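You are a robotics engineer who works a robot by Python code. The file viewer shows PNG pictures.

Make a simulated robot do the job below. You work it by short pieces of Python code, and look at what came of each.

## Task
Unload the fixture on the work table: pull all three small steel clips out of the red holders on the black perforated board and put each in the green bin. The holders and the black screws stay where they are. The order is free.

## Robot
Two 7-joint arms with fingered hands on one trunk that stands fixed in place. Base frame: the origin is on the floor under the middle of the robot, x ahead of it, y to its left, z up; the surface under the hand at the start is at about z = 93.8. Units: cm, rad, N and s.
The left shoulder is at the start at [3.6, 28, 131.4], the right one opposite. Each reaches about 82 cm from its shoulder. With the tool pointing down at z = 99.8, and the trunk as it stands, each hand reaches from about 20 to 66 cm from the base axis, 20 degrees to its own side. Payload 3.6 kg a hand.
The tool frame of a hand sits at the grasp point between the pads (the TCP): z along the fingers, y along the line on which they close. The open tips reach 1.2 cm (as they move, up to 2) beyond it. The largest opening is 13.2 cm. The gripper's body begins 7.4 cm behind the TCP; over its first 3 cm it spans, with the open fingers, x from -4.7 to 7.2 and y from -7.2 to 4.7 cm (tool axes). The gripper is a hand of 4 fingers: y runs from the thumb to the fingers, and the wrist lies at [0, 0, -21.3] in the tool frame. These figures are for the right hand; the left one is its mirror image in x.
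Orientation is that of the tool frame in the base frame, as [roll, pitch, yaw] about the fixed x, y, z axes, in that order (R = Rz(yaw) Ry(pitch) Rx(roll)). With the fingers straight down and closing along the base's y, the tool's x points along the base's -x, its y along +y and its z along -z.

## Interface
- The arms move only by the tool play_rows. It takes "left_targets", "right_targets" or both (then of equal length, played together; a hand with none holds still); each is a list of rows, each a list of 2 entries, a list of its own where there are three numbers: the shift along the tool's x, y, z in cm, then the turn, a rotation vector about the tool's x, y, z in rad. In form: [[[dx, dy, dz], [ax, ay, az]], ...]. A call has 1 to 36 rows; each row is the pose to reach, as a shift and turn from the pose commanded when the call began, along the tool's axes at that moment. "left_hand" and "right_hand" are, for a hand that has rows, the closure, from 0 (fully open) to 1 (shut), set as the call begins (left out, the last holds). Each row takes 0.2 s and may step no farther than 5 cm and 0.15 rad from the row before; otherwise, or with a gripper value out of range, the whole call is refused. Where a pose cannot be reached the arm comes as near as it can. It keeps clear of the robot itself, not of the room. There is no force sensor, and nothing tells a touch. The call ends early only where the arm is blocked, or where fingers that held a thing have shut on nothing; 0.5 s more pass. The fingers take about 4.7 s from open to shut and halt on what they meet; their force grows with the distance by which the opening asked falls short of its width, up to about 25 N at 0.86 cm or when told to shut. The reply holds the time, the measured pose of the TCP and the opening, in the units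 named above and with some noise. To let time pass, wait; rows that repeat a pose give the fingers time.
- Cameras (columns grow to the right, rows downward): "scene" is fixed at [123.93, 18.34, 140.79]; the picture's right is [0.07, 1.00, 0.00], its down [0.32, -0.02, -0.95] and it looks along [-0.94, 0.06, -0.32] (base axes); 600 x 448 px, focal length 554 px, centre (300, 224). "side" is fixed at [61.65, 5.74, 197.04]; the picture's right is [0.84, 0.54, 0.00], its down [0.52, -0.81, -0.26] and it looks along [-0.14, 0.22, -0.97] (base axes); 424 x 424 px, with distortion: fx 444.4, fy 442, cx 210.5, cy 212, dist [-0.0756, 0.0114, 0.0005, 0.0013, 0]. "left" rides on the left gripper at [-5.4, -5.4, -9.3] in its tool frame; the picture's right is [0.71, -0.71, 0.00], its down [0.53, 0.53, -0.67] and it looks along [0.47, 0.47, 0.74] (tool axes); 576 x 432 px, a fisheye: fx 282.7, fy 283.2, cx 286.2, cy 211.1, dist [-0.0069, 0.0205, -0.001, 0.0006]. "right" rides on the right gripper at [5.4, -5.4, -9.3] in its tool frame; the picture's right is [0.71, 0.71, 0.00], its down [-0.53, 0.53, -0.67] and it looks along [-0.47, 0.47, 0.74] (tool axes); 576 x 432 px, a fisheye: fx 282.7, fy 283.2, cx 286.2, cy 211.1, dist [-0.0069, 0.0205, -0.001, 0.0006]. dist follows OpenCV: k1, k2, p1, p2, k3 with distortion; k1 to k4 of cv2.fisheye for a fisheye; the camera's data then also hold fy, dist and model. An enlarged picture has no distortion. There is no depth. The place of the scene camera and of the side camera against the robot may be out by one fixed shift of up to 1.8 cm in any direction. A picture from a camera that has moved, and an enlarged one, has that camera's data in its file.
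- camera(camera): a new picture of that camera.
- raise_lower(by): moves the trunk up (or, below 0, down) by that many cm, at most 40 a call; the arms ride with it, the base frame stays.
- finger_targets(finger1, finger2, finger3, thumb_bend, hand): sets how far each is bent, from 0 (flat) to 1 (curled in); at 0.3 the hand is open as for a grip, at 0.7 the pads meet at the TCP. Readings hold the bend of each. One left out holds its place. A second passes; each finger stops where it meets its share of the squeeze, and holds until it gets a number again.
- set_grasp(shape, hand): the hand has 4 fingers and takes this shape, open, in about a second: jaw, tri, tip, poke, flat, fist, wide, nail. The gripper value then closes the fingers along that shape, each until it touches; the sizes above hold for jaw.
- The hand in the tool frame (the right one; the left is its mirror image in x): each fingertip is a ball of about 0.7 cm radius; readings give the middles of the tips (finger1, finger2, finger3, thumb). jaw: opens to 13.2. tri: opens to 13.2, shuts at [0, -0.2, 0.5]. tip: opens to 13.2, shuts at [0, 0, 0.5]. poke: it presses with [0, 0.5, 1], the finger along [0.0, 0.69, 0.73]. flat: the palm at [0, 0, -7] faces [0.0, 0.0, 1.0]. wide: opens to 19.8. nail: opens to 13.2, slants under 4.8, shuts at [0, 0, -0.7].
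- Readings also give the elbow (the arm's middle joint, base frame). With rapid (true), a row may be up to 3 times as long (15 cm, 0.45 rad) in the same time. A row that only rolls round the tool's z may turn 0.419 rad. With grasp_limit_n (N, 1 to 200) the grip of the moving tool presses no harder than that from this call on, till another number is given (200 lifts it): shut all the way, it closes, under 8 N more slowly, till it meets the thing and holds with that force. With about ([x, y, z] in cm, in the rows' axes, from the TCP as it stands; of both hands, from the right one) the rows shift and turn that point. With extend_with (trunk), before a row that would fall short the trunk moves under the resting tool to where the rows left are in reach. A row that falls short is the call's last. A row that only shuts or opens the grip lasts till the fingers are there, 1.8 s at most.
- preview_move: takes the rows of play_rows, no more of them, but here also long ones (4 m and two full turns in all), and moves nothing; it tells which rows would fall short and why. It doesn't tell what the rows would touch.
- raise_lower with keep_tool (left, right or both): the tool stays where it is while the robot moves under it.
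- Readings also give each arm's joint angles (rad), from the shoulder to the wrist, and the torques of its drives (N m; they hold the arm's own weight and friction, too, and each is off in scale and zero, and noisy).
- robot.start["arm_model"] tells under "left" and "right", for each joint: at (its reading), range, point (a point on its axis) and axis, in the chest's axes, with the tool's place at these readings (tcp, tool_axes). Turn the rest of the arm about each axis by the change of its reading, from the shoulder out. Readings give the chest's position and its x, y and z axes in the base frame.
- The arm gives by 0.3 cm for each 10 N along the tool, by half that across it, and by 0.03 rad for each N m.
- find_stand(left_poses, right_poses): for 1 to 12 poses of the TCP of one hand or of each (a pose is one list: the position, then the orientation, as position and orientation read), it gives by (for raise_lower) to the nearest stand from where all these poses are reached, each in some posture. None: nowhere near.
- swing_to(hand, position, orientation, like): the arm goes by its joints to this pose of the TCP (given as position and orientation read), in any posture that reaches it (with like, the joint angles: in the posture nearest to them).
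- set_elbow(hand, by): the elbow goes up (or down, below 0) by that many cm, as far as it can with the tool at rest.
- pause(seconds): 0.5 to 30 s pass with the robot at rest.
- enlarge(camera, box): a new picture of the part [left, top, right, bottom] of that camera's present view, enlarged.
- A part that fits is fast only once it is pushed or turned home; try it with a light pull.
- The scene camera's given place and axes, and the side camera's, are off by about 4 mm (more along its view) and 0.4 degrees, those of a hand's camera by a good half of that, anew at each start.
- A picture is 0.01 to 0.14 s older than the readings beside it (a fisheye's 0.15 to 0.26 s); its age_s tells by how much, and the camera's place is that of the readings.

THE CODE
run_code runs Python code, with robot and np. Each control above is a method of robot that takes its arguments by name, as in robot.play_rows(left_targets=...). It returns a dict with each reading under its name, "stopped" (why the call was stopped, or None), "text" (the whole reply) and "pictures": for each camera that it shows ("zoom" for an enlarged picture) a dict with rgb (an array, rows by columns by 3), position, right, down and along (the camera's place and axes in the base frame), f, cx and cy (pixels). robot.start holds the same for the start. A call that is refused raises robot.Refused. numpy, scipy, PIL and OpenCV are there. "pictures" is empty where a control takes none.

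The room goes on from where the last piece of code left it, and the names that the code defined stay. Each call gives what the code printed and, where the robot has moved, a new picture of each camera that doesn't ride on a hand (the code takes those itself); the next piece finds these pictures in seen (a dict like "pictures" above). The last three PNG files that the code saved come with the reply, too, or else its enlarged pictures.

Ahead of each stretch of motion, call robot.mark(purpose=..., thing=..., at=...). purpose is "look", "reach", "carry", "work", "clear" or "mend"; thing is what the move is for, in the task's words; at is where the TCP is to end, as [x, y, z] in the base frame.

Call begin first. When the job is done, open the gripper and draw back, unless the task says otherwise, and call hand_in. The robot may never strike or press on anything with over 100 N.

Request:
begin()

```text
The code runs in /workdir/runs/start0.
t: 0.0
left_position: [33.31, 40.13, 126.95]
left_orientation: [-3.141, 0.0, -3.14]
left_finger_gap: 13.21
left_shape: jaw
left_bend: [0.3, 0.3, 0.3, 0.3]
left_fingertips: [[-7.32, -0.06, 0.45], [-0.03, 7.31, 0.55], [7.33, 0.03, 0.54], [-0.02, -7.33, 0.51]]
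left_joint angles: [0.913, 1.569, -0.339, 2.049, -1.211, 1.972, -0.75]
left_joint torques: [6.95, 5.74, 5.25, -1.82, 0.07, 0.0, 0.05]
left_elbow: [13.29, 57.41, 136.03]
right_position: [34.66, 6.97, 129.47]
right_orientation: [3.14, -0.002, 3.141]
right_finger_gap: 13.2
right_shape: jaw
right_bend: [0.3, 0.3, 0.3, 0.3]
right_fingertips: [[7.2, -0.01, 0.49], [0.05, 7.19, 0.55], [-7.21, 0.08, 0.51], [-0.02, -7.26, 0.5]]
right_joint angles: [1.888, 0.265, -1.018, 1.412, 1.831, -1.834, 0.042]
right_joint torques: [10.3, 5.86, 7.39, -2.27, 0.17, 0.2, 0.09]
right_elbow: [32.94, -20.52, 142.78]
trunk travel left (down, up): [-58.2, 9.3]
chest position: [0.17, 0.02, 130.36]
chest axes: [[1.0, -0.0001, -0.0029], [0.0001, 1.0, -0.0001], [0.0029, 0.0001, 1.0]]
at 0 s; pictures: scene, side
```

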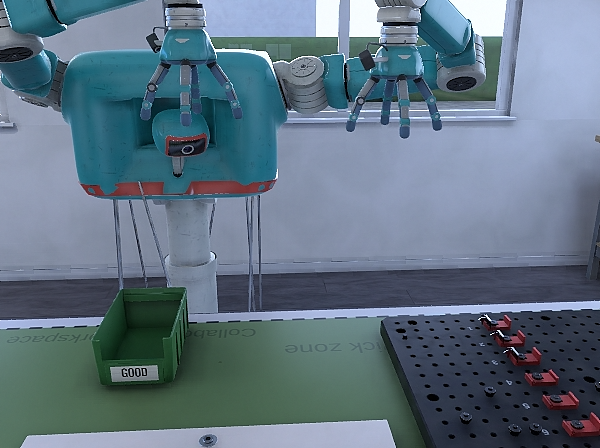

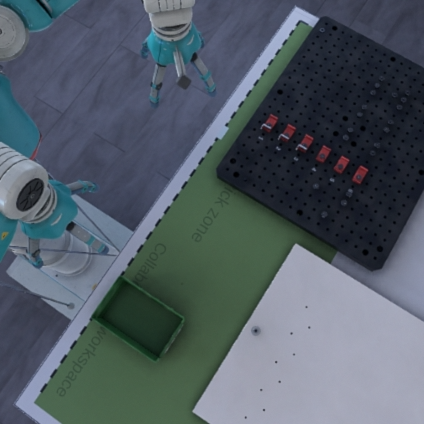

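```python
from PIL import Image
import json
print(robot.start.keys())
print(json.dumps(robot.start['arm_model'],default=str)[:3000])
def sv(p,n): Image.fromarray(p['rgb']).save(n)
z1=robot.enlarge(camera='scene',box=[460,295,560,385])['pictures']['zoom']; sv(z1,'z1.png')
z2=robot.enlarge(camera='side',box=[250,100,325,175])['pictures']['zoom']; sv(z2,'z2.png')
for z in (z1,z2): print({k:(v if k!='rgb' else v.shape) for k,v in z.items()})
c=robot.camera(camera='left')['pictures']; print(c.keys()); sv(c['left'],'l.png'); print({k:(v if k!='rgb' else v.shape) for k,v in c['left'].items()})
```

```text
dict_keys(['stopped', 'text', 't', 'left_position', 'left_orientation', 'left_finger_gap', 'left_shape', 'left_bend', 'left_fingertips', 'left_joint angles', 'left_joint torques', 'left_elbow', 'right_position', 'right_orientation', 'right_finger_gap', 'right_shape', 'right_bend', 'right_fingertips', 'right_joint angles', 'right_joint torques', 'right_elbow', 'trunk travel left (down, up)', 'chest position', 'chest axes', 'pictures', 'arm_model'])
{"left": {"at": [0.91298, 1.56923, -0.33877, 2.04937, -1.21161, 1.97152, -0.75067], "range": [[-1.15192, 2.96706], [-0.40143, 2.56563], [-2.56563, 2.56563], [0.03491, 2.51327], [-2.86234, 2.86234], [-2.00713, 2.00713], [-3.00197, 3.00197]], "point": [[1.9, 21.45, 0.15], [3.49, 28.02, 0.9], [5.69, 37.06, 1.92], [13.23, 57.41, 5.75], [20.72, 53.35, 10.33], [32.99, 40.16, 18.02], [33.01, 40.17, 12.52]], "axis": [[0.0002, -0.9553, -0.2956], [0.6108, -0.2339, 0.7564], [-0.2349, -0.9659, -0.109], [0.5101, -0.0271, -0.8597], [-0.6262, 0.6735, -0.3928], [0.7313, 0.6821, 0.0036], [-0.0046, -0.0003, 1.0]], "slides": [false, false, false, false, false, false, false], "tcp": [33.09, 40.17, -3.27], "tool_axes": [[-1.0, 0.0002, -0.0046], [0.0002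, 1.0, 0.0003], [0.0046, 0.0003, -1.0]]}, "right": {"at": [1.88914, 0.26477, -1.017, 1.41232, 1.83137, -1.83347, 0.04259], "range": [[-1.15192, 2.96706], [-0.40143, 2.56563], [-2.56563, 2.56563], [0.03491, 2.51327], [-2.86234, 2.86234], [-2.00713, 2.00713], [-3.00197, 3.00197]], "point": [[1.9, -21.47, 0.15], [3.81, -27.49, 2.67], [12.69, -26.31, 5.38], [32.85, -20.76, 12.32], [35.3, -11.95, 15.45], [34.49, 6.94, 20.54], [34.5, 6.95, 15.04]], "axis": [[-0.0002, -0.9554, 0.2955], [0.3136, -0.2806, -0.9071], [0.949, 0.1261, 0.2891], [-0.2493, -0.2617, 0.9324], [-0.0411, 0.9648, 0.2598], [0.9991, 0.0419, 0.0025], [0.0025, 0.0001, -1.0]], "slides": [false, false, false, false, false, false, false], "tcp": [34.54, 6.95, -0.75], "tool_axes": [[-1.0, 0.0006, -0.0025], [0.0006, 1.0, 0.0001], [0.0025, 0.0001, -1.0]]}}
{'position': array([123.93,  18.34, 140.79]), 'right': array([0.068 , 0.9977, 0.    ]), 'down': array([ 0.3204, -0.0218, -0.947 ]), 'along': array([-0.9448,  0.0644, -0.3211]), 'f': 2758.4, 'cx': -745.3, 'cy': -353.4, 'age_s': 0.044, 'rgb': (448, 600, 3)}
{'position': array([ 61.65,   5.74, 197.04]), 'right': array([0.84  , 0.5425, 0.    ]), 'down': array([ 0.5241, -0.8115, -0.2586]), 'along': array([-0.1403,  0.2172, -0.966 ]), 'f': 2465.6, 'cx': -218.2, 'cy': 630.8, 'age_s': 0.04, 'rgb': (424, 424, 3)}
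dict_keys(['left'])
{'position': array([ 38.56,  34.64, 136.44]), 'right': array([-0.7074, -0.7068, -0.0017]), 'down': array([-0.5266,  0.5255,  0.6683]), 'along': array([-0.4715,  0.4737, -0.7438]), 'f': 282.7, 'cx': 286.2, 'cy': 211.1, 'fy': 283.2, 'dist': array([-0.0069,  0.0205, -0.001 ,  0.0006]), 'model': 'fisheye', 'age_s': 0.196, 'rgb': (432, 576, 3)}
at 0 s; pictures: z1.png, z2.png, l.png
```

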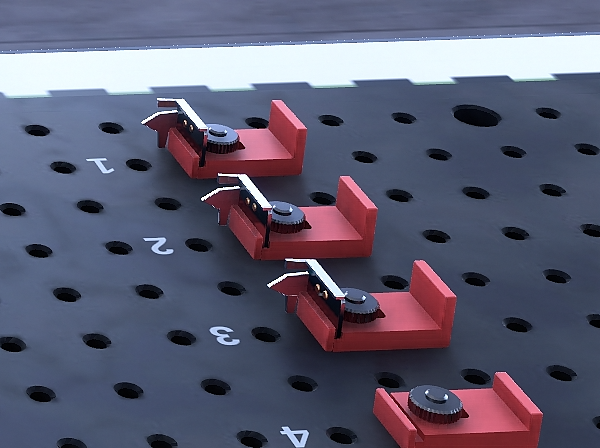

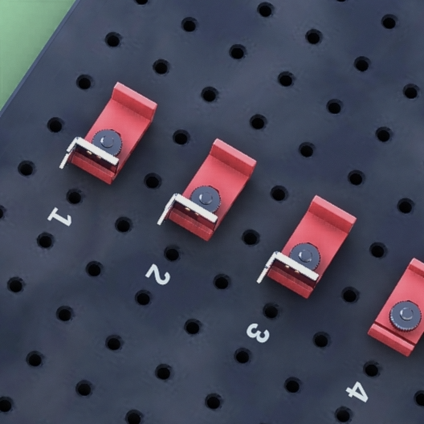

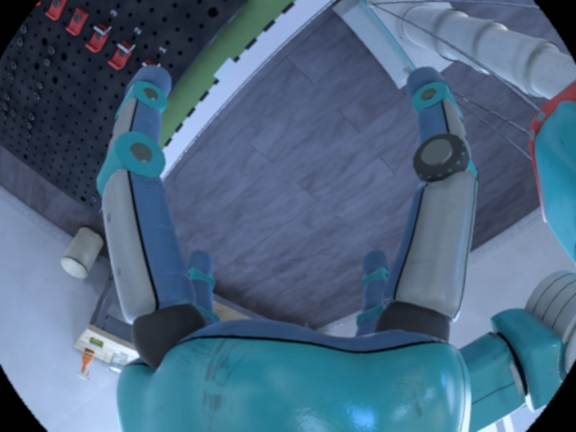

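```python
def big(p,n,s=2): Image.fromarray(p['rgb']).resize((p['rgb'].shape[1]*s,p['rgb'].shape[0]*s),Image.LANCZOS).save(n)
za=robot.enlarge(camera='scene',box=[472,308,532,353])['pictures']['zoom']; big(za,'z1.png')
zb=robot.enlarge(camera='side',box=[254,110,304,160])['pictures']['zoom']; big(zb,'z2.png')
zc=robot.enlarge(camera='scene',box=[496,341,562,391])['pictures']['zoom']; big(zc,'z3.png')
```

```text
at 0 s; pictures: z1.png, z2.png, z3.png
```

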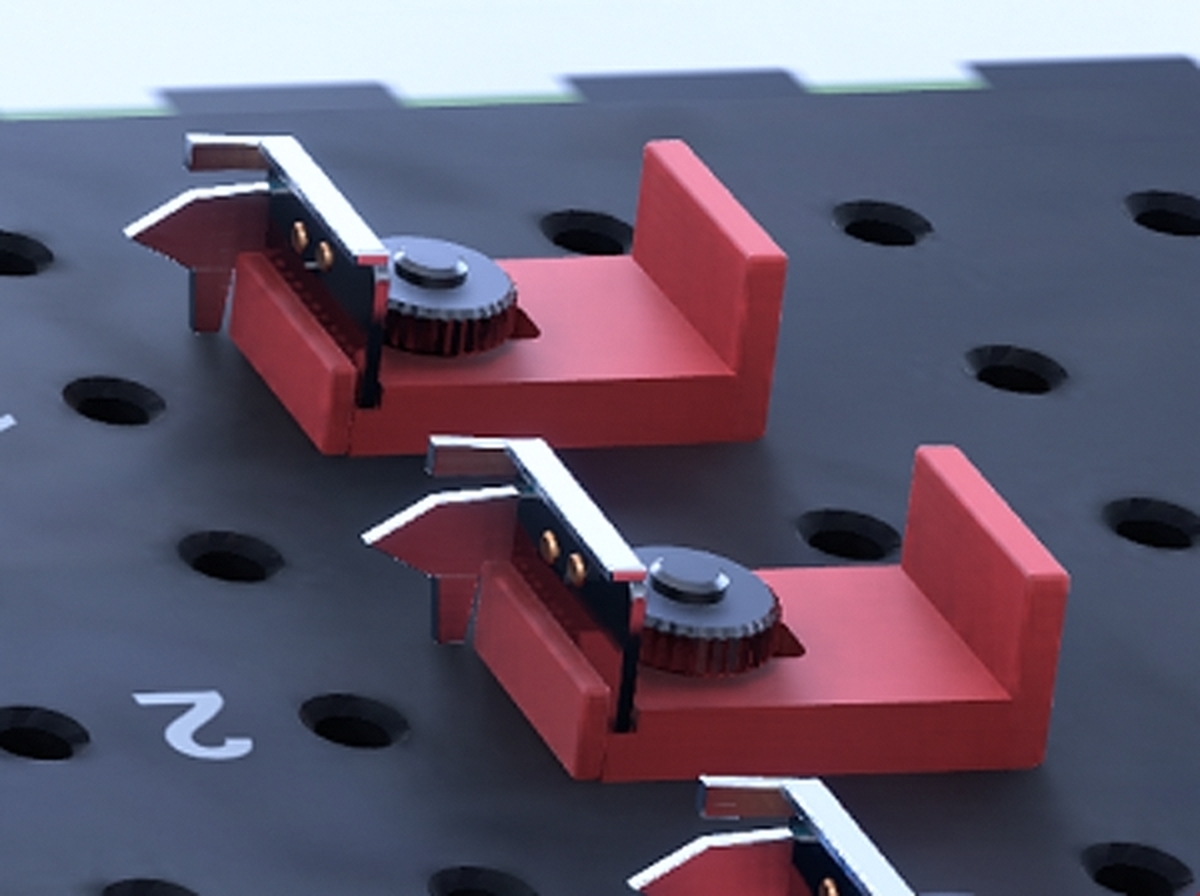

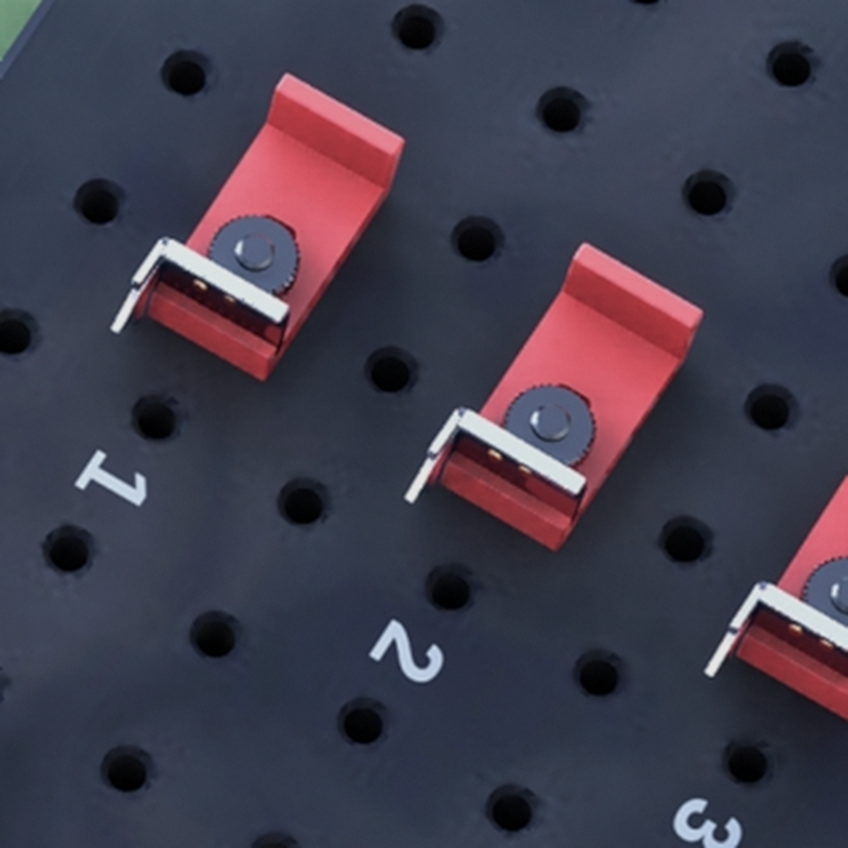

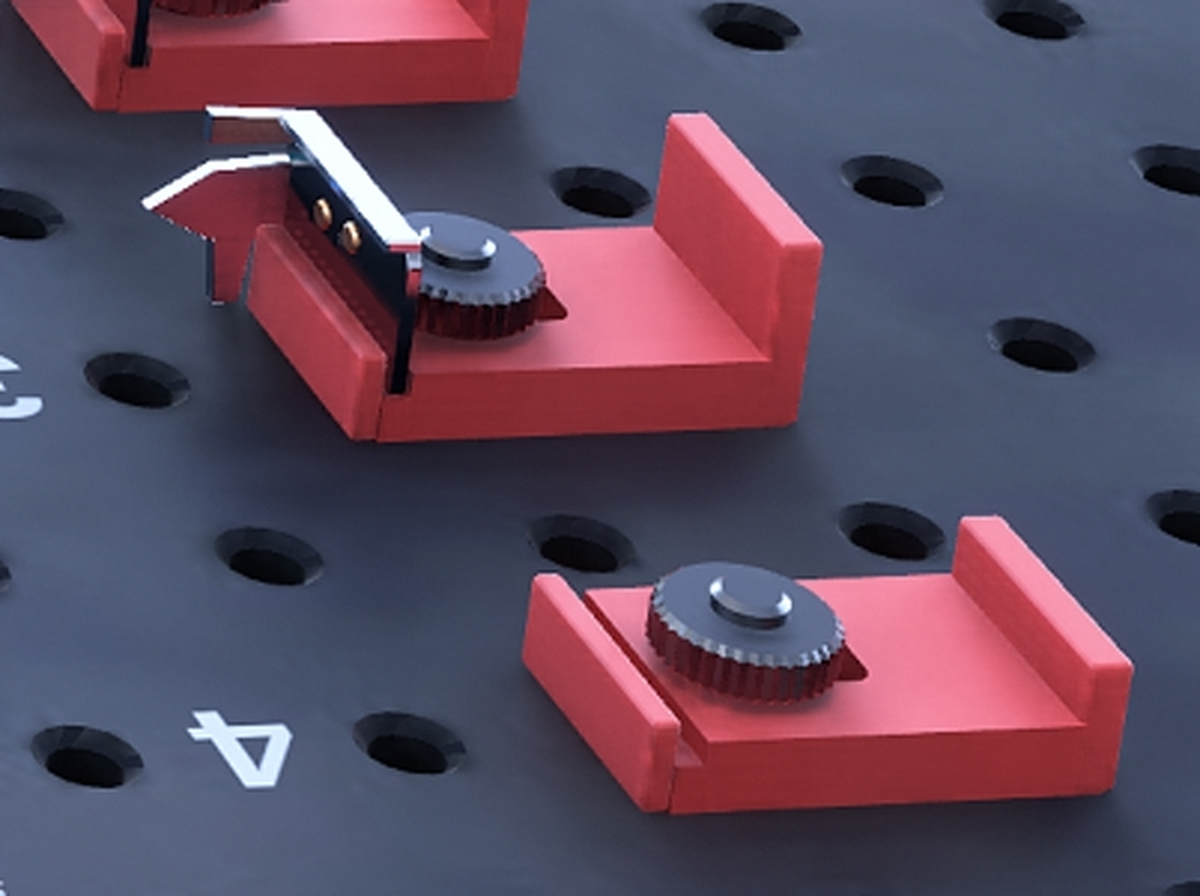

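```python
import cv2
np.set_printoptions(precision=2,suppress=True)
def ray(p,u,v,s=1):
    u=(u+0.5)/s-0.5; v=(v+0.5)/s-0.5
    fx=p['f']; fy=p.get('fy',fx)
    if 'dist' in p and p['dist'] is not None:
        K=np.array([[fx,0,p['cx']],[0,fy,p['cy']],[0,0,1.]])
        pt=np.array([[[u,v]]],float)
        if p.get('model')=='fisheye': x,y=cv2.fisheye.undistortPoints(pt,K,np.array(p['dist'],float))[0,0]
        else: x,y=cv2.undistortPoints(pt,K,np.array(p['dist'],float))[0,0]
    else: x=(u-p['cx'])/fx; y=(v-p['cy'])/fy
    d=np.array(p['right'])*x+np.array(p['down'])*y+np.array(p['along'])
    return np.array(p['position'],float),d/np.linalg.norm(d)
def tri(*rs):
    A=np.zeros((3,3));b=np.zeros(3)
    for o,d in rs:
        M=np.eye(3)-np.outer(d,d);A+=M;b+=M@o
    X=np.linalg.solve(A,b)
    return X,[round(float(np.linalg.norm(np.cross(X-o,d))),2) for o,d in rs]
def onz(r,z): o,d=r; return o+d*(z-o[2])/d[2]
def proj(p,X,s=1):
    X=np.atleast_2d(X)-np.array(p['position']); R=np.array([p['right'],p['down'],p['along']]); c=X@R.T
    fx=p['f']; fy=p.get('fy',fx);K=np.array([[fx,0,p['cx']],[0,fy,p['cy']],[0,0,1.]])
    if 'dist' in p and p['dist'] is not None:
        if p.get('model')=='fisheye': uv=cv2.fisheye.projectPoints(c[None].astype(float),np.zeros(3),np.zeros(3),K,np.array(p['dist'],float))[0][0]
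        else: uv=cv2.projectPoints(c.astype(float),np.zeros(3),np.zeros(3),K,np.array(p['dist'],float))[0][:,0]
    else: uv=c[:,:2]/c[:,2:]*[fx,fy]+[p['cx'],p['cy']]
    return (uv+0.5)*s-0.5
pairs={'c1 near':((372,259),(284,313)),'c1 far':((276,138),(166,248)),'c1 wingtip':((128,234),(116,329)),
'c2 near':((630,574),(582,487)),'c2 far':((524,440),(462,418)),'c2 wingtip':((366,540),(410,500)),
'h1 wall far out':((680,140),(287,73)),'h1 wall near out':((787,256),(405,141)),
'h2 wall far out':((952,446),(584,243)),'h2 wall near out':((1069,574),(703,313)),
'screw1 top':((430,259),(254,251)),'screw2 top':((688,572),(550,421)),
'h1 lip near out top':((333,372),(263,378)),'h2 lip near out top':((586,695),(556,548)),
'h1 floor wall near':((737,374),(386,192)),'h2 floor wall near':((1010,700),(680,363))}
for k,(a,b) in pairs.items(): print(k,*tri(ray(za,*a,2),ray(zb,*b,2)))
s=robot.camera(camera='scene')['pictures']['scene']; d=robot.camera(camera='side')['pictures']['side']
ha=robot.enlarge(camera='scene',box=[330,30,460,150])['pictures']['zoom']
hb=robot.enlarge(camera='side',box=[130,15,230,115])['pictures']['zoom']
from scipy.spatial.transform import Rotation as Rot
def RR(r,h='left'): return Rot.from_euler('xyz',r[h+'_orientation']).as_matrix()
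def tips(r,h='left'): return np.array(r[h+'_position'])+np.array(r[h+'_fingertips'])@RR(r,h).T
def draw(p,P,n,s=2,rad=None):
    im=cv2.resize(p['rgb'],None,fx=s,fy=s,interpolation=cv2.INTER_CUBIC).copy()
    P=np.atleast_2d(P)
    for X,uv in zip(P,proj(p,P,s)):
        c=(int(round(uv[0])),int(round(uv[1])))
        cv2.drawMarker(im,c,(255,255,0),cv2.MARKER_CROSS,10,1)
        if rad: cv2.circle(im,c,int(rad*p['f']*s/((X-p['position'])@p['along'])),(255,255,0),1)
    Image.fromarray(im).save(n)
T=tips(robot.start);print(T)
draw(ha,T,'z1.png',rad=.7);draw(hb,T,'z2.png',rad=.7)
lz=robot.enlarge(camera='left',box=[75,10,185,95])['pictures']['zoom']; big(lz,'z3.png')
print({k:(v if k!='rgb' else v.shape) for k,v in lz.items()})
```

```text
c1 near [48.07 53.75 98.12] [0.03, 0.03]
c1 far [46.09 53.72 98.14] [0.01, 0.01]
c1 wingtip [46.01 52.63 97.26] [0.02, 0.02]
c2 near [53.11 53.69 98.21] [0.03, 0.03]
c2 far [51.1  53.7  98.21] [0.01, 0.01]
c2 wingtip [51.03 52.59 97.34] [0.02, 0.02]
h1 wall far out [46.11 57.13 98.02] [0.04, 0.04]
h1 wall near out [48.14 57.12 98.06] [0.03, 0.03]
h2 wall far out [51.17 57.1  98.07] [0.04, 0.04]
h2 wall near out [53.2  57.06 98.13] [0.03, 0.03]
screw1 top [47.11 54.66 97.56] [0.01, 0.01]
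screw2 top [52.14 54.63 97.63] [0.02, 0.02]
h1 lip near out top [48.23 53.32 97.16] [0.12, 0.12]
h2 lip near out top [53.21 53.29 97.21] [0.11, 0.11]
h1 floor wall near [48.19 56.8  97.03] [0.01, 0.01]
h2 floor wall near [53.22 56.73 97.08] [0.03, 0.03]
[[ 40.63  40.08 126.5 ]
 [ 33.33  47.44 126.4 ]
 [ 25.98  40.15 126.41]
 [ 33.34  32.8  126.44]]
{'position': array([ 38.56,  34.64, 136.44]), 'right': array([-0.71, -0.71, -0.  ]), 'down': array([-0.53,  0.53,  0.67]), 'along': array([-0.47,  0.47, -0.74]), 'f': 746.2, 'cx': 872.8, 'cy': 873.0, 'age_s': 0.196, 'rgb': (576, 576, 3)}
at 0 s; pictures: z1.png, z2.png, z3.png
```

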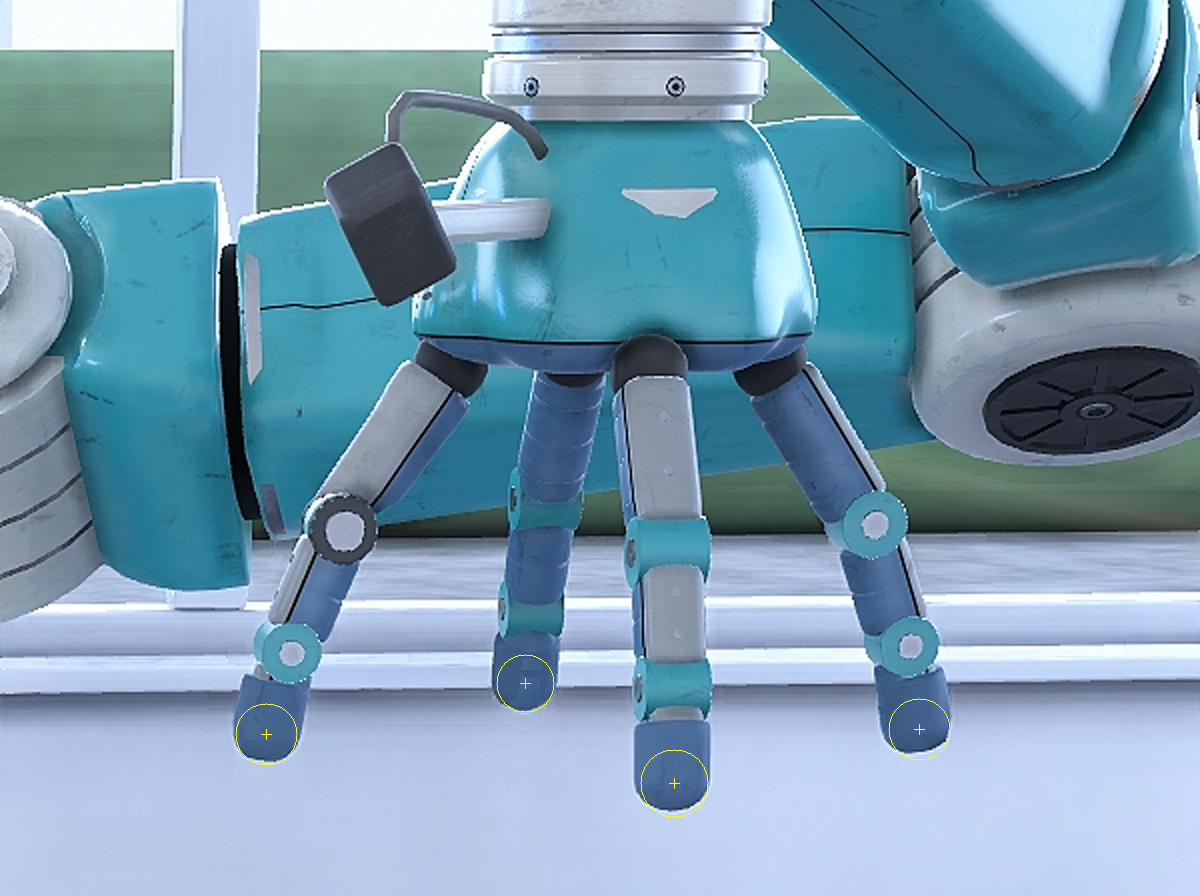

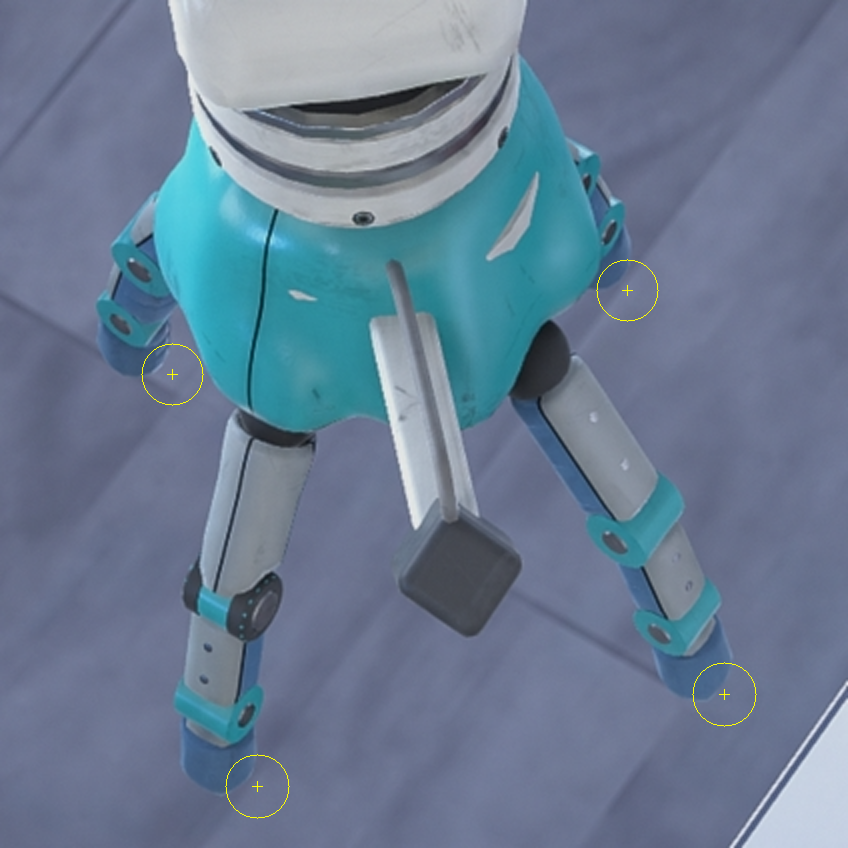

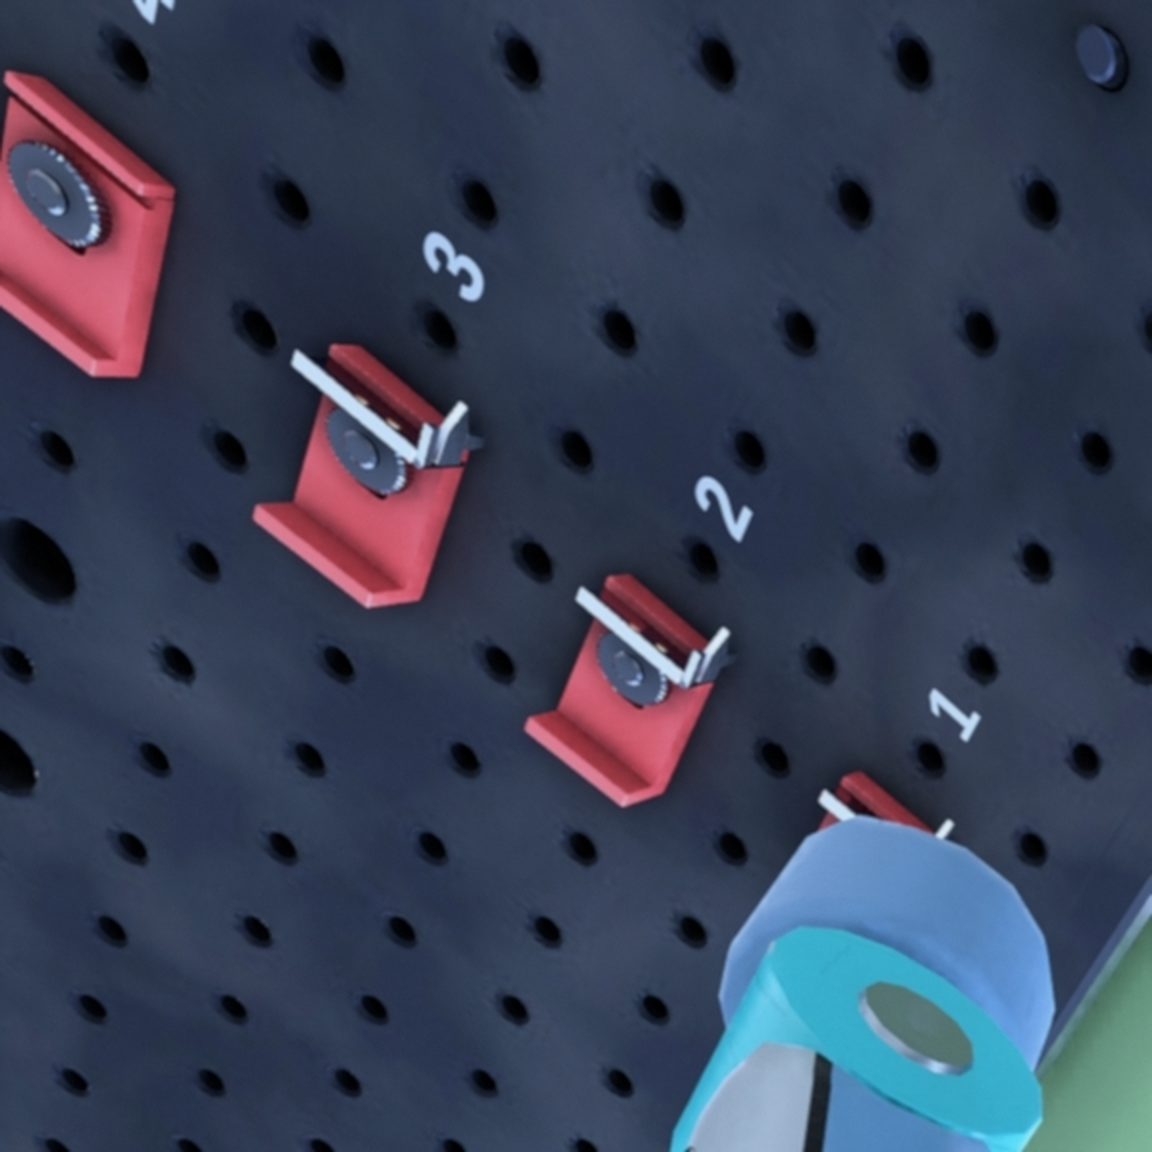

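```python
ba=robot.enlarge(camera='scene',box=[70,280,210,395])['pictures']['zoom']; big(ba,'z1.png')
bb=robot.enlarge(camera='side',box=[85,268,190,368])['pictures']['zoom']; big(bb,'z2.png')
c=robot.camera(camera='right')['pictures']['right']; big(c,'z3.png')
print('thumb',tri(ray(ha,266,730,2),ray(hb,217,761,2)),T[3]); print('f1',tri(ray(ha,671,777,2),ray(hb,698,667,2)),T[0])
for k,a,l in [('c2 near',pairs['c2 near'],(580,594)),('c2 far',pairs['c2 far'],(684,680)),('screw2',pairs['screw2 top'],(625,667))]:
    X,_=tri(ray(za,*a[0],2),ray(zb,*a[1],2)); print(k,X,onz(ray(lz,*l,2),X[2]))
for yaw in (np.pi/2,-np.pi/2):
    for P in ([46.1,53.7,98.3],[51.1,53.7,98.3],[56.1,53.7,98.3]):
        print(yaw,P,robot.find_stand(left_poses=[P+[np.pi,0,yaw]])['text'])
```

```text
thumb (array([ 32.24,  32.92, 126.34]), [0.05, 0.05]) [ 33.34  32.8  126.44]
f1 (array([ 39.8 ,  40.27, 126.51]), [0.05, 0.05]) [ 40.63  40.08 126.5 ]
c2 near [53.11 53.69 98.21] [53.38 53.48 98.21]
c2 far [51.1  53.7  98.21] [51.35 53.48 98.21]
screw2 [52.14 54.63 97.63] [52.52 54.41 97.63]
1.5707963267948966 [46.1, 53.7, 98.3] by: -10.0
1.5707963267948966 [51.1, 53.7, 98.3] by: -10.0
1.5707963267948966 [56.1, 53.7, 98.3] by: None
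-1.5707963267948966 [46.1, 53.7, 98.3] by: -10.0
-1.5707963267948966 [51.1, 53.7, 98.3] by: -10.0
-1.5707963267948966 [56.1, 53.7, 98.3] by: None
at 0 s; pictures: scene, side, z1.png, z2.png, z3.png
```

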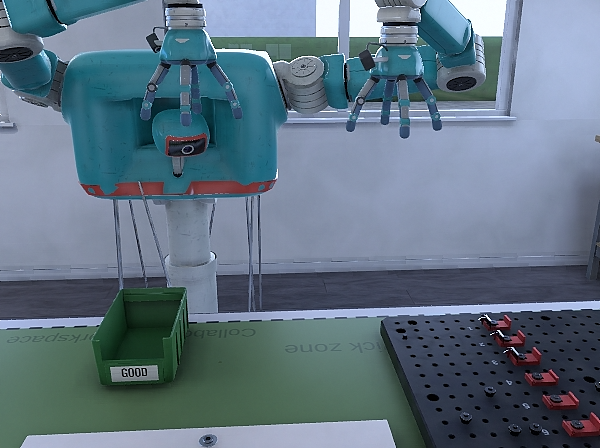

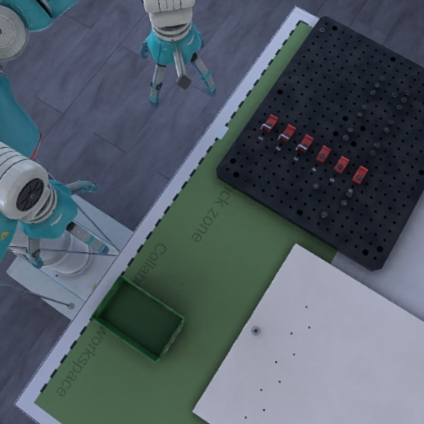

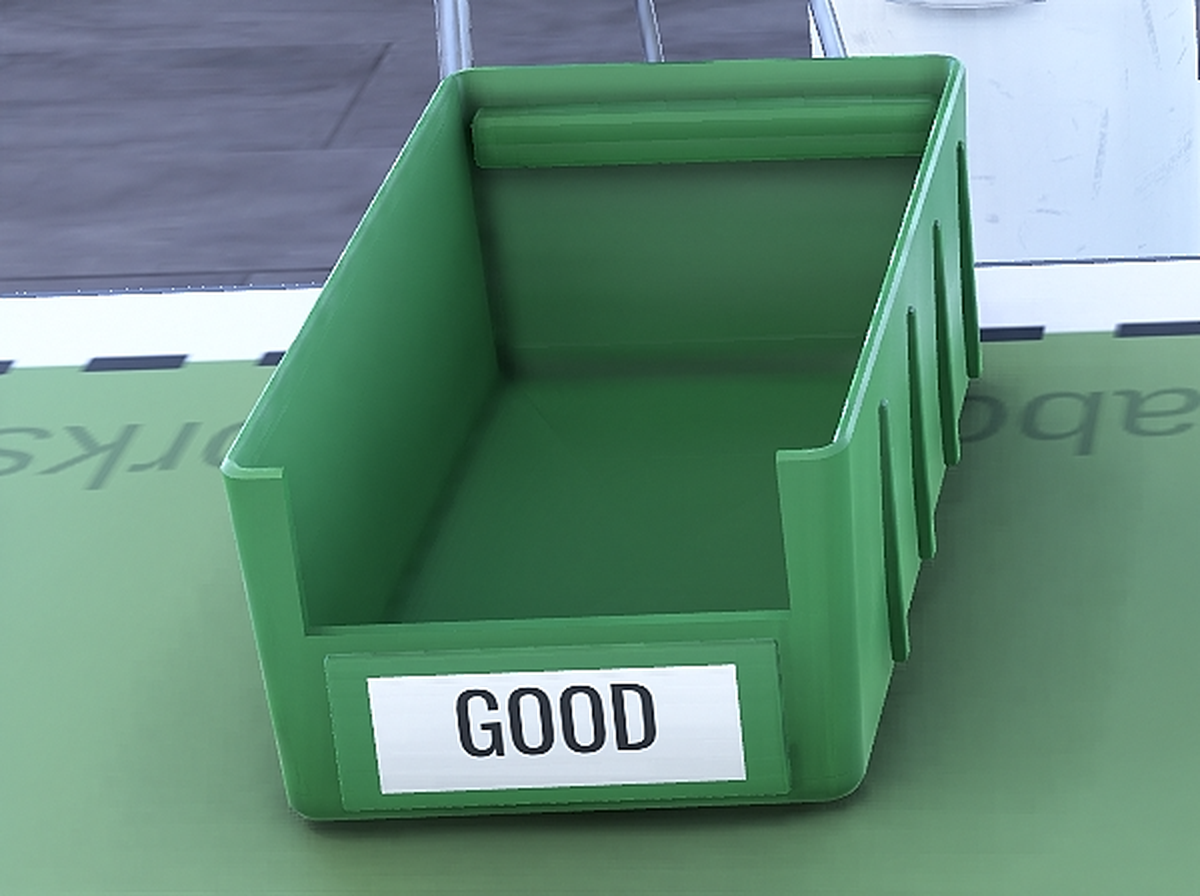

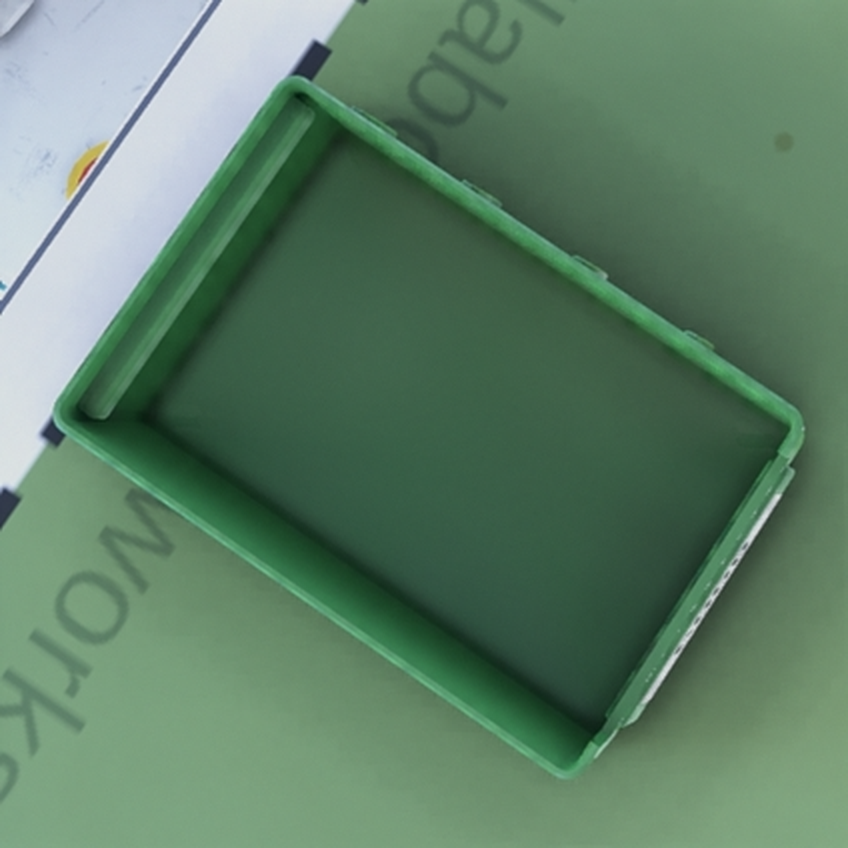

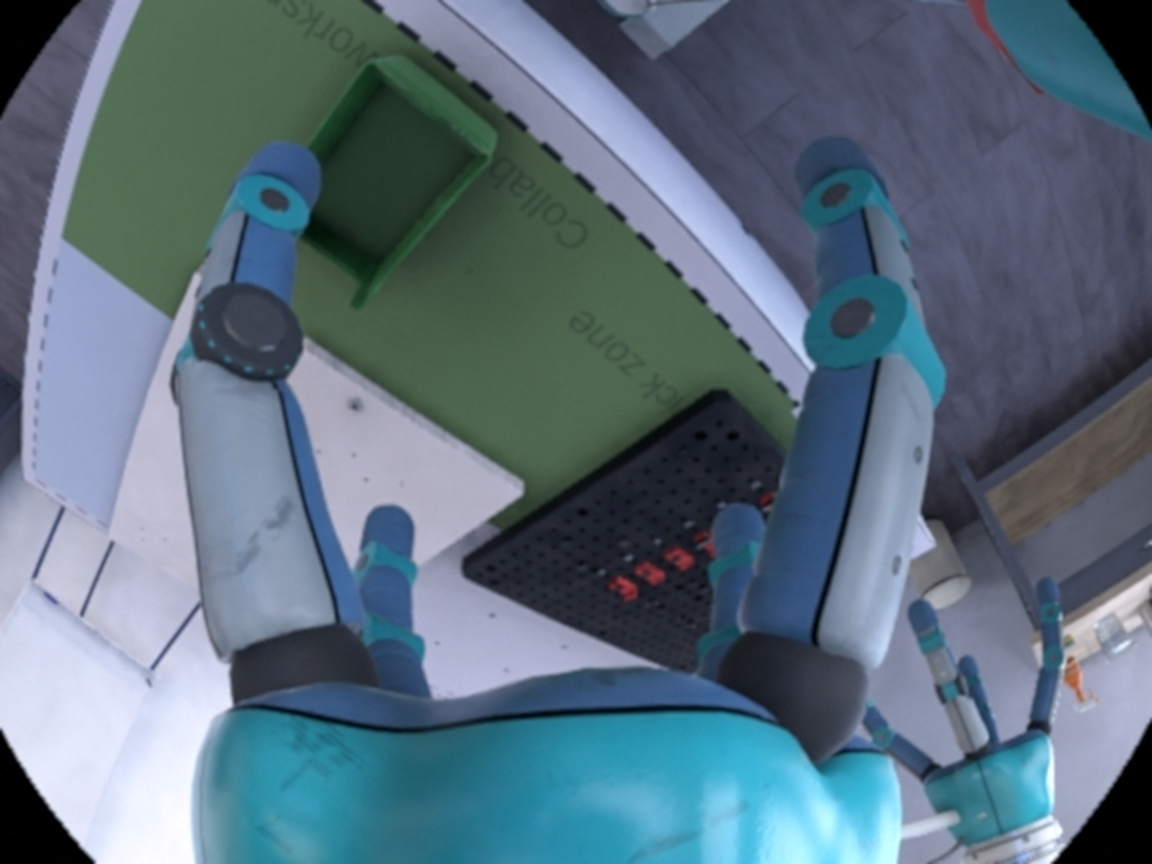

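```python
for k,a,b in [('far -y',(452,72),(58,422)),('far +y',(958,57),(297,78)),('near -y',(226,470),(570,777)),('near +y',(843,450),(803,422)),('floor far -y',(507,378),(148,417))]:
    print(k,*tri(ray(ba,*a,2),ray(bb,*b,2)))
from scipy.optimize import least_squares
AM=robot.start['arm_model']
def fk(q,h='left',chest=np.array([0.17,0.02,130.36])):
    m=AM[h];R=np.eye(3);t=np.zeros(3);pts=[]
    for i in range(7):
        p=np.array(m['point'][i]);a=np.array(m['axis'][i]);a=a/np.linalg.norm(a)
        pts.append(R@p+t+chest)
        Ri=Rot.from_rotvec(a*(q[i]-m['at'][i])).as_matrix()
        t=t+R@(p-Ri@p);R=R@Ri
    return R@np.array(m['tcp'])+t+chest,R@np.array(m['tool_axes']).T,np.array(pts)
def ik(P,R,q0,h='left',dz=0):
    rg=np.array(AM[h]['range']);ch=np.array([0.17,0.02,130.36+dz]);q0=np.clip(q0,rg[:,0]+.03,rg[:,1]-.03)
    def f(q):
        p,r,_=fk(q,h,ch);return np.r_[p-P,30*Rot.from_matrix(r@R.T).as_rotvec(),0.05*(q-q0)]
    s=least_squares(f,q0,bounds=(rg[:,0]+.02,rg[:,1]-.02));return s.x,round(np.linalg.norm(s.fun[:6]),2),fk(s.x,h,ch)[2][3]
def RD(yaw,tx=0,ty=0): return Rot.from_rotvec([tx,ty,0]).as_matrix()@Rot.from_euler('xyz',[np.pi,0,yaw]).as_matrix()
q0=np.array(robot.start['left_joint angles'])
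for dz in (0,-10):
  for yaw in (np.pi/2,-np.pi/2):
    for tx in (0,0.15,0.3):
      for x in (47.4,57.4):
        print(dz,round(yaw,2),tx,x,*ik(np.array([x,53.5,98.3]),RD(yaw,tx),q0,dz=dz))
  for yaw in (np.pi,np.pi/2,0,-np.pi/2):
    print('bin',dz,round(yaw,2),*ik(np.array([48,-1,98.3]),RD(yaw),q0,dz=dz))
for tx,ty in ((0.1,0),(0.15,0),(0.2,0),(0.3,0),(0,-0.1),(0.1,-0.1)):
    print(tx,ty,robot.find_stand(left_poses=[[57.4,53.5,98.3]+list(Rot.from_matrix(RD(np.pi/2,tx,ty)).as_euler('xyz'))])['text'])
```

```text
far -y [ 39.17  -5.73 101.32] [0.29, 0.29]
far +y [ 39.19   4.96 101.33] [0.18, 0.18]
near -y [ 55.62  -5.73 101.46] [0.24, 0.24]
near +y [ 55.74   4.95 101.49] [0.27, 0.27]
floor far -y [39.58 -5.14 94.23] [0.24, 0.24]
0 1.57 0 47.4 [ 0.9   1.29 -1.13  1.27 -1.57  1.28 -2.98] 0.14 [ 19.63  54.79 127.88]
0 1.57 0 57.4 [ 1.11  1.05 -1.3   0.93 -1.57  1.25 -2.98] 4.21 [ 26.31  49.44 127.53]
0 1.57 0.15 47.4 [ 0.78  1.22 -0.9   1.34 -1.86  1.42 -2.87] 0.0 [ 19.34  54.47 125.1 ]
0 1.57 0.15 57.4 [ 1.2   1.   -1.48  0.86 -1.57  1.22 -2.98] 2.23 [ 28.04  47.64 128.32]
0 1.57 0.3 47.4 [ 0.83  1.21 -1.01  1.41 -1.98  1.45 -2.74] 0.0 [ 20.16  54.08 125.6 ]
0 1.57 0.3 57.4 [ 1.26  0.91 -1.64  0.76 -1.57  1.22 -2.98] 0.4 [ 29.85  45.22 128.42]
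0 -1.57 0 47.4 [ 0.67  1.16 -0.66  1.25 -1.83  1.49  0.12] 0.0 [ 18.61  54.2  122.62]
0 -1.57 0 57.4 [ 1.18  0.74 -1.1   0.2  -1.64  1.37 -0.34] 0.17 [ 31.61  41.17 125.42]
0 -1.57 0.15 47.4 [ 0.67  1.14 -0.68  1.34 -1.99  1.53  0.23] 0.0 [ 18.82  53.96 122.25]
0 -1.57 0.15 57.4 [ 1.07  0.82 -0.9   0.56 -1.98  1.42 -0.09] 0.0 [ 29.45  44.41 124.08]
0 -1.57 0.3 47.4 [ 0.68  1.12 -0.71  1.41 -2.15  1.59  0.33] 0.0 [ 19.3   53.47 121.68]
0 -1.57 0.3 57.4 [ 1.04  0.83 -0.93  0.7  -2.13  1.44  0.06] 0.0 [ 28.94  44.88 123.42]
bin 0 3.14 [ 1.21  0.15 -1.1   1.11 -2.01  1.58 -0.46] 0.0 [ 32.95  23.72 120.63]
bin 0 1.57 [ 1.26  0.17 -1.19  1.11 -1.91  1.52 -2.  ] 0.0 [ 33.5   23.94 122.08]
bin 0 0 [ 1.02 -0.01 -0.7   1.1  -2.45  1.8   2.51] 0.0 [ 29.71  21.01 115.27]
bin 0 -1.57 [ 1.13  0.1  -0.95  1.11 -2.16  1.67  1.06] 0.0 [ 31.89  23.02 118.43]
-10 1.57 0 47.4 [ 0.83  1.31 -0.71  1.34 -1.68  1.62 -2.97] 0.0 [ 18.55  55.46 118.37]
-10 1.57 0 57.4 [ 1.22  1.14 -1.21  0.99 -1.57  1.45 -2.98] 3.75 [ 25.77  50.39 121.65]
-10 1.57 0.15 47.4 [ 0.88  1.32 -0.8   1.43 -1.79  1.63 -2.87] 0.0 [ 18.89  55.34 119.11]
-10 1.57 0.15 57.4 [ 1.33  1.1  -1.42  0.95 -1.57  1.41 -2.98] 1.98 [ 27.16  48.92 123.09]
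-10 1.57 0.3 47.4 [ 0.93  1.31 -0.9   1.5  -1.9   1.65 -2.77] 0.0 [ 19.54  55.01 119.63]
-10 1.57 0.3 57.4 [ 1.42  1.04 -1.61  0.89 -1.57  1.39 -2.98] 0.24 [ 28.76  46.97 123.98]
-10 -1.57 0 47.4 [ 0.79  1.27 -0.62  1.34 -1.74  1.67  0.16] 0.0 [ 18.6   55.28 117.21]
-10 -1.57 0 57.4 [ 1.2   0.92 -0.84  0.56 -1.86  1.62 -0.17] 0.0 [ 29.47  45.87 119.07]
-10 -1.57 0.15 47.4 [ 0.79  1.26 -0.63  1.43 -1.88  1.71  0.25] 0.0 [ 18.94  55.05 116.92]
-10 -1.57 0.15 57.4 [ 1.16  0.95 -0.85  0.74 -1.98  1.63 -0.03] 0.0 [ 28.67  46.84 118.35]
-10 -1.57 0.3 47.4 [ 0.8   1.23 -0.66  1.5  -2.02  1.77  0.32] 0.0 [ 19.5   54.63 116.42]
-10 -1.57 0.3 57.4 [ 1.14  0.95 -0.87  0.86 -2.1   1.65  0.07] 0.0 [ 28.46  47.   117.78]
bin -10 3.14 [ 1.36  0.22 -1.02  1.22 -1.87  1.73 -0.39] 0.0 [ 34.57  24.39 115.88]
bin -10 1.57 [ 1.4   0.24 -1.09  1.22 -1.8   1.68 -1.95] 0.0 [ 34.83  24.66 117.1 ]
bin -10 0 [ 1.17  0.03 -0.64  1.2  -2.31  1.98  2.6 ] 0.0 [ 32.15  21.18 109.86]
bin -10 -1.57 [ 1.3   0.17 -0.9   1.21 -2.    1.81  1.15] 0.0 [ 33.99  23.67 113.83]
0.1 0 by: None
0.15 0 by: None
0.2 0 by: None
0.3 0 by: -10.0
0 -0.1 by: None
0.1 -0.1 by: -10.0
at 0 s; pictures: scene, side
```

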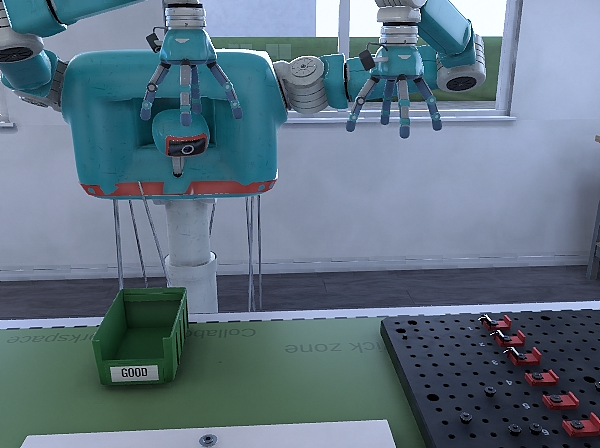

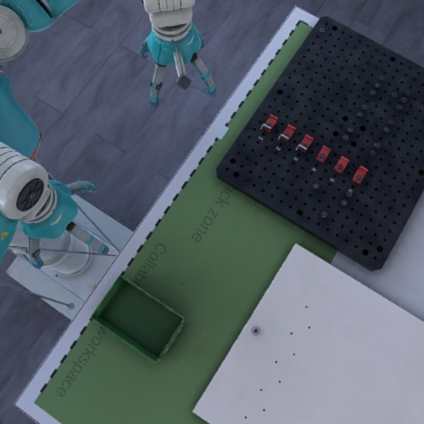

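```python
def eul(R): return list(Rot.from_matrix(R).as_euler('xyz'))
for tx,ty in ((0,0),(0.05,0),(0.1,0),(0.15,0),(0.2,0),(0,-0.1),(0,-0.15),(0.05,-0.1),(0.1,-0.1)):
    print(tx,ty,robot.find_stand(left_poses=[[57.6,53.5,98.3]+eul(RD(-np.pi/2,tx,ty)),[48,-.5,97]+eul(RD(-np.pi/2))])['text'])
def rel(P0,R0,P,R): return [list(map(float,R0.T@(np.array(P)-P0))),list(map(float,Rot.from_matrix(R0.T@R).as_rotvec()))]
S=robot.start
PL,RL=np.array(S['left_position']),RR(S); PR,RRt=np.array(S['right_position']),RR(S,'right')
print(robot.preview_move(left_targets=[rel(PL,RL,[47.5,53.5,103],RD(-np.pi/2)),rel(PL,RL,[47.5,53.5,98.3],RD(-np.pi/2)),rel(PL,RL,[52.5,53.5,98.3],RD(-np.pi/2)),rel(PL,RL,[57.5,53.5,98.3],RD(-np.pi/2))])['text'])
print(robot.preview_move(left_targets=[rel(PL,RL,[47.5,53.5,113],RD(-np.pi/2)),rel(PL,RL,[47.5,53.5,108.3],RD(-np.pi/2)),rel(PL,RL,[52.5,53.5,108.3],RD(-np.pi/2)),rel(PL,RL,[57.5,53.5,108.3],RD(-np.pi/2))])['text'])
print(robot.preview_move(right_targets=[rel(PR,RRt,[33,-24,129.5],RRt)])['text'])
```

```text
0 0 by: None
0.05 0 by: None
0.1 0 by: None
0.15 0 by: None
0.2 0 by: None
0 -0.1 by: None
0 -0.15 by: -20.0
0.05 -0.1 by: -20.0
0.1 -0.1 by: -20.0
every row is in reach
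left fingertips at the last pose, as now bent (base frame): [[57.5, 60.8, 98.0], [50.2, 53.5, 98.0], [57.5, 46.2, 98.0], [64.8, 53.5, 98.0]]
every row is in reach
left fingertips at the last pose, as now bent (base frame): [[57.5, 60.8, 108.0], [50.2, 53.5, 108.0], [57.5, 46.2, 108.0], [64.8, 53.5, 108.0]]
every row is in reach
right fingertips at the last pose, as now bent (base frame): [[25.8, -24.0, 129.2], [33.0, -16.8, 129.2], [40.2, -24.0, 129.2], [33.0, -31.3, 129.2]]
at 0 s; pictures: scene, side
```

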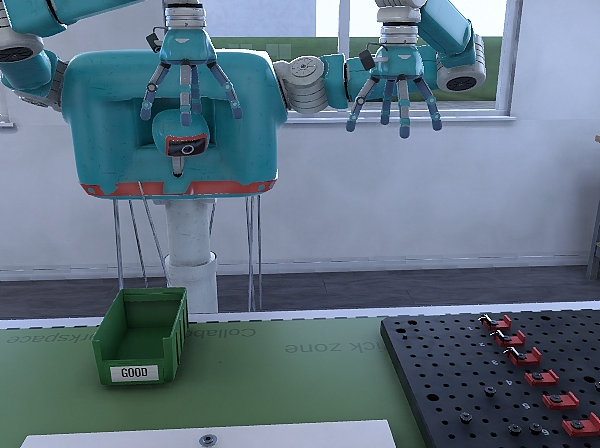

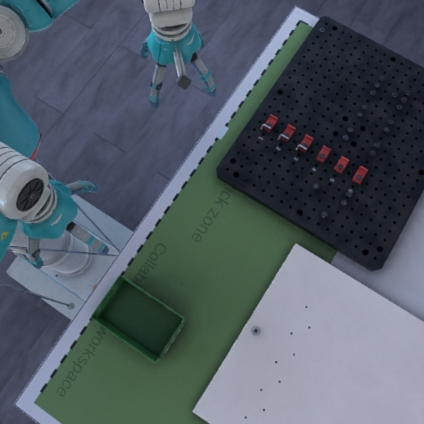

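```python
robot.mark(purpose='reach',thing='first steel clip',at=[47.5,53.5,102.0])
r=robot.raise_lower(by=-8)
r=robot.set_grasp(shape='tip',hand='left'); print(r['text'])
PL,RL=np.array(r['left_position']),RR(r); PR,RRt=np.array(r['right_position']),RR(r,'right')
def ease(n): 
    t=np.arange(1,n+1)/n; return t*t*(3-2*t)
def slerp(R0,R1,s): return R0@Rot.from_rotvec(Rot.from_matrix(R0.T@R1).as_rotvec()*s).as_matrix()
def bez(Ps,s):
    Ps=[np.array(p,float) for p in Ps]
    while len(Ps)>1: Ps=[a+(b-a)*s for a,b in zip(Ps,Ps[1:])]
    return Ps[0]
RG=RD(-np.pi/2); G=np.array([47.5,53.5,102.0])
RL=RD(np.pi)
L=[rel(PL,RL,bez([PL,G+[0,0,10],G],s),slerp(RL,RG,s)) for s in ease(18)]
Rr=[rel(PR,RRt,bez([PR,[33,-25,PR[2]]],s),RRt) for s in ease(18)]
print(robot.preview_move(left_targets=L,right_targets=Rr)['text'])
r=robot.play_rows(left_targets=L,right_targets=Rr,left_hand=0.73); print(r['text'])
cmdP,cmdR=G.copy(),RG.copy()
c=robot.camera(camera='left')['pictures']['left']; big(c,'z1.png')
sa=robot.enlarge(camera='scene',box=[400,200,600,380])['pictures']['zoom']; draw(sa,tips(r),'z2.png',rad=.7)
sb=robot.enlarge(camera='side',box=[215,60,325,170])['pictures']['zoom']; draw(sb,tips(r),'z3.png',rad=.7)
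```

```text
t: 2.4
left_position: [33.27, 40.21, 118.97]
left_orientation: [-3.141, -0.002, -3.14]
left_finger_gap: 13.21
left_shape: tip
left_bend: [0.07, 0.3, 0.07, 0.25]
left_fingertips: [[-9.5, -0.02, -0.79], [-0.03, 7.31, 0.55], [9.51, 0.07, -0.79], [-0.02, -7.33, 0.51]]
left_joint angles: [0.892, 1.545, -0.281, 2.049, -1.215, 2.009, -0.737]
left_joint torques: [6.86, 5.89, 5.21, -1.71, 0.08, 0.0, 0.05]
left_elbow: [13.83, 57.25, 127.38]
right_position: [34.86, 6.95, 121.51]
right_orientation: [3.14, -0.002, 3.141]
right_finger_gap: 13.2
right_shape: jaw
right_bend: [0.3, 0.3, 0.3, 0.3]
right_fingertips: [[7.2, -0.01, 0.49], [0.05, 7.19, 0.55], [-7.21, 0.08, 0.51], [-0.02, -7.26, 0.5]]
right_joint angles: [1.78, 0.169, -0.822, 1.408, 1.662, -2.007, 0.079]
right_joint torques: [10.58, 5.14, 7.43, -1.66, 0.04, 0.24, 0.09]
right_elbow: [33.8, -19.11, 130.7]
trunk travel left (down, up): [-50.2, 17.3]
chest position: [0.42, -0.08, 122.18]
chest axes: [[0.9999, 0.0, -0.0108], [0.0, 1.0, -0.0001], [0.0108, 0.0001, 0.9999]]
every row is in reach
left fingertips at the last pose, as now bent (base frame): [[47.5, 63.0, 103.0], [40.2, 53.5, 101.7], [47.5, 44.0, 103.0], [54.8, 53.5, 101.7]]
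right fingertips at the last pose, as now bent (base frame): [[25.6, -25.0, 121.2], [32.8, -17.8, 121.2], [40.0, -25.0, 121.2], [32.8, -32.3, 121.2]]
t: 7.0
left_position: [47.51, 53.55, 102.22]
left_orientation: [-3.139, -0.004, -1.569]
left_finger_gap: 3.66
left_shape: tip
left_bend: [0.06, 0.6, 0.06, 0.59]
left_fingertips: [[-9.5, -0.02, -0.79], [-0.04, 2.44, 0.51], [9.51, 0.07, -0.79], [0.01, -2.39, 0.54]]
left_joint angles: [0.883, 1.344, -0.744, 1.347, -1.637, 1.634, 0.173]
left_joint torques: [10.17, 7.77, 6.13, 0.08, 0.1, 0.05, 0.06]
left_elbow: [18.72, 55.28, 121.98]
right_position: [32.98, -25.09, 121.49]
right_orientation: [3.14, -0.002, 3.141]
right_finger_gap: 13.2
right_shape: jaw
right_bend: [0.3, 0.3, 0.3, 0.3]
right_fingertips: [[7.2, -0.01, 0.49], [0.05, 7.19, 0.55], [-7.21, 0.08, 0.51], [-0.02, -7.26, 0.5]]
right_joint angles: [1.602, 1.297, -0.906, 2.133, 2.086, -1.84, -0.267]
right_joint torques: [8.34, 1.72, 6.68, -2.85, 0.15, 0.17, 0.08]
right_elbow: [23.09, -51.04, 134.17]
left joints allow a turn about the tool's z of: [3.142, -2.793]
right joints allow a turn about the tool's z of: [3.491, -2.793]
trunk travel left (down, up): [-50.2, 17.3]
chest position: [0.29, 0.02, 122.46]
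chest axes: [[0.9999, 0.0, -0.0104], [0.0, 1.0, 0.0], [0.0104, 0.0, 0.9999]]
at 7 s; pictures: scene, side, z1.png, z2.png, z3.png
```

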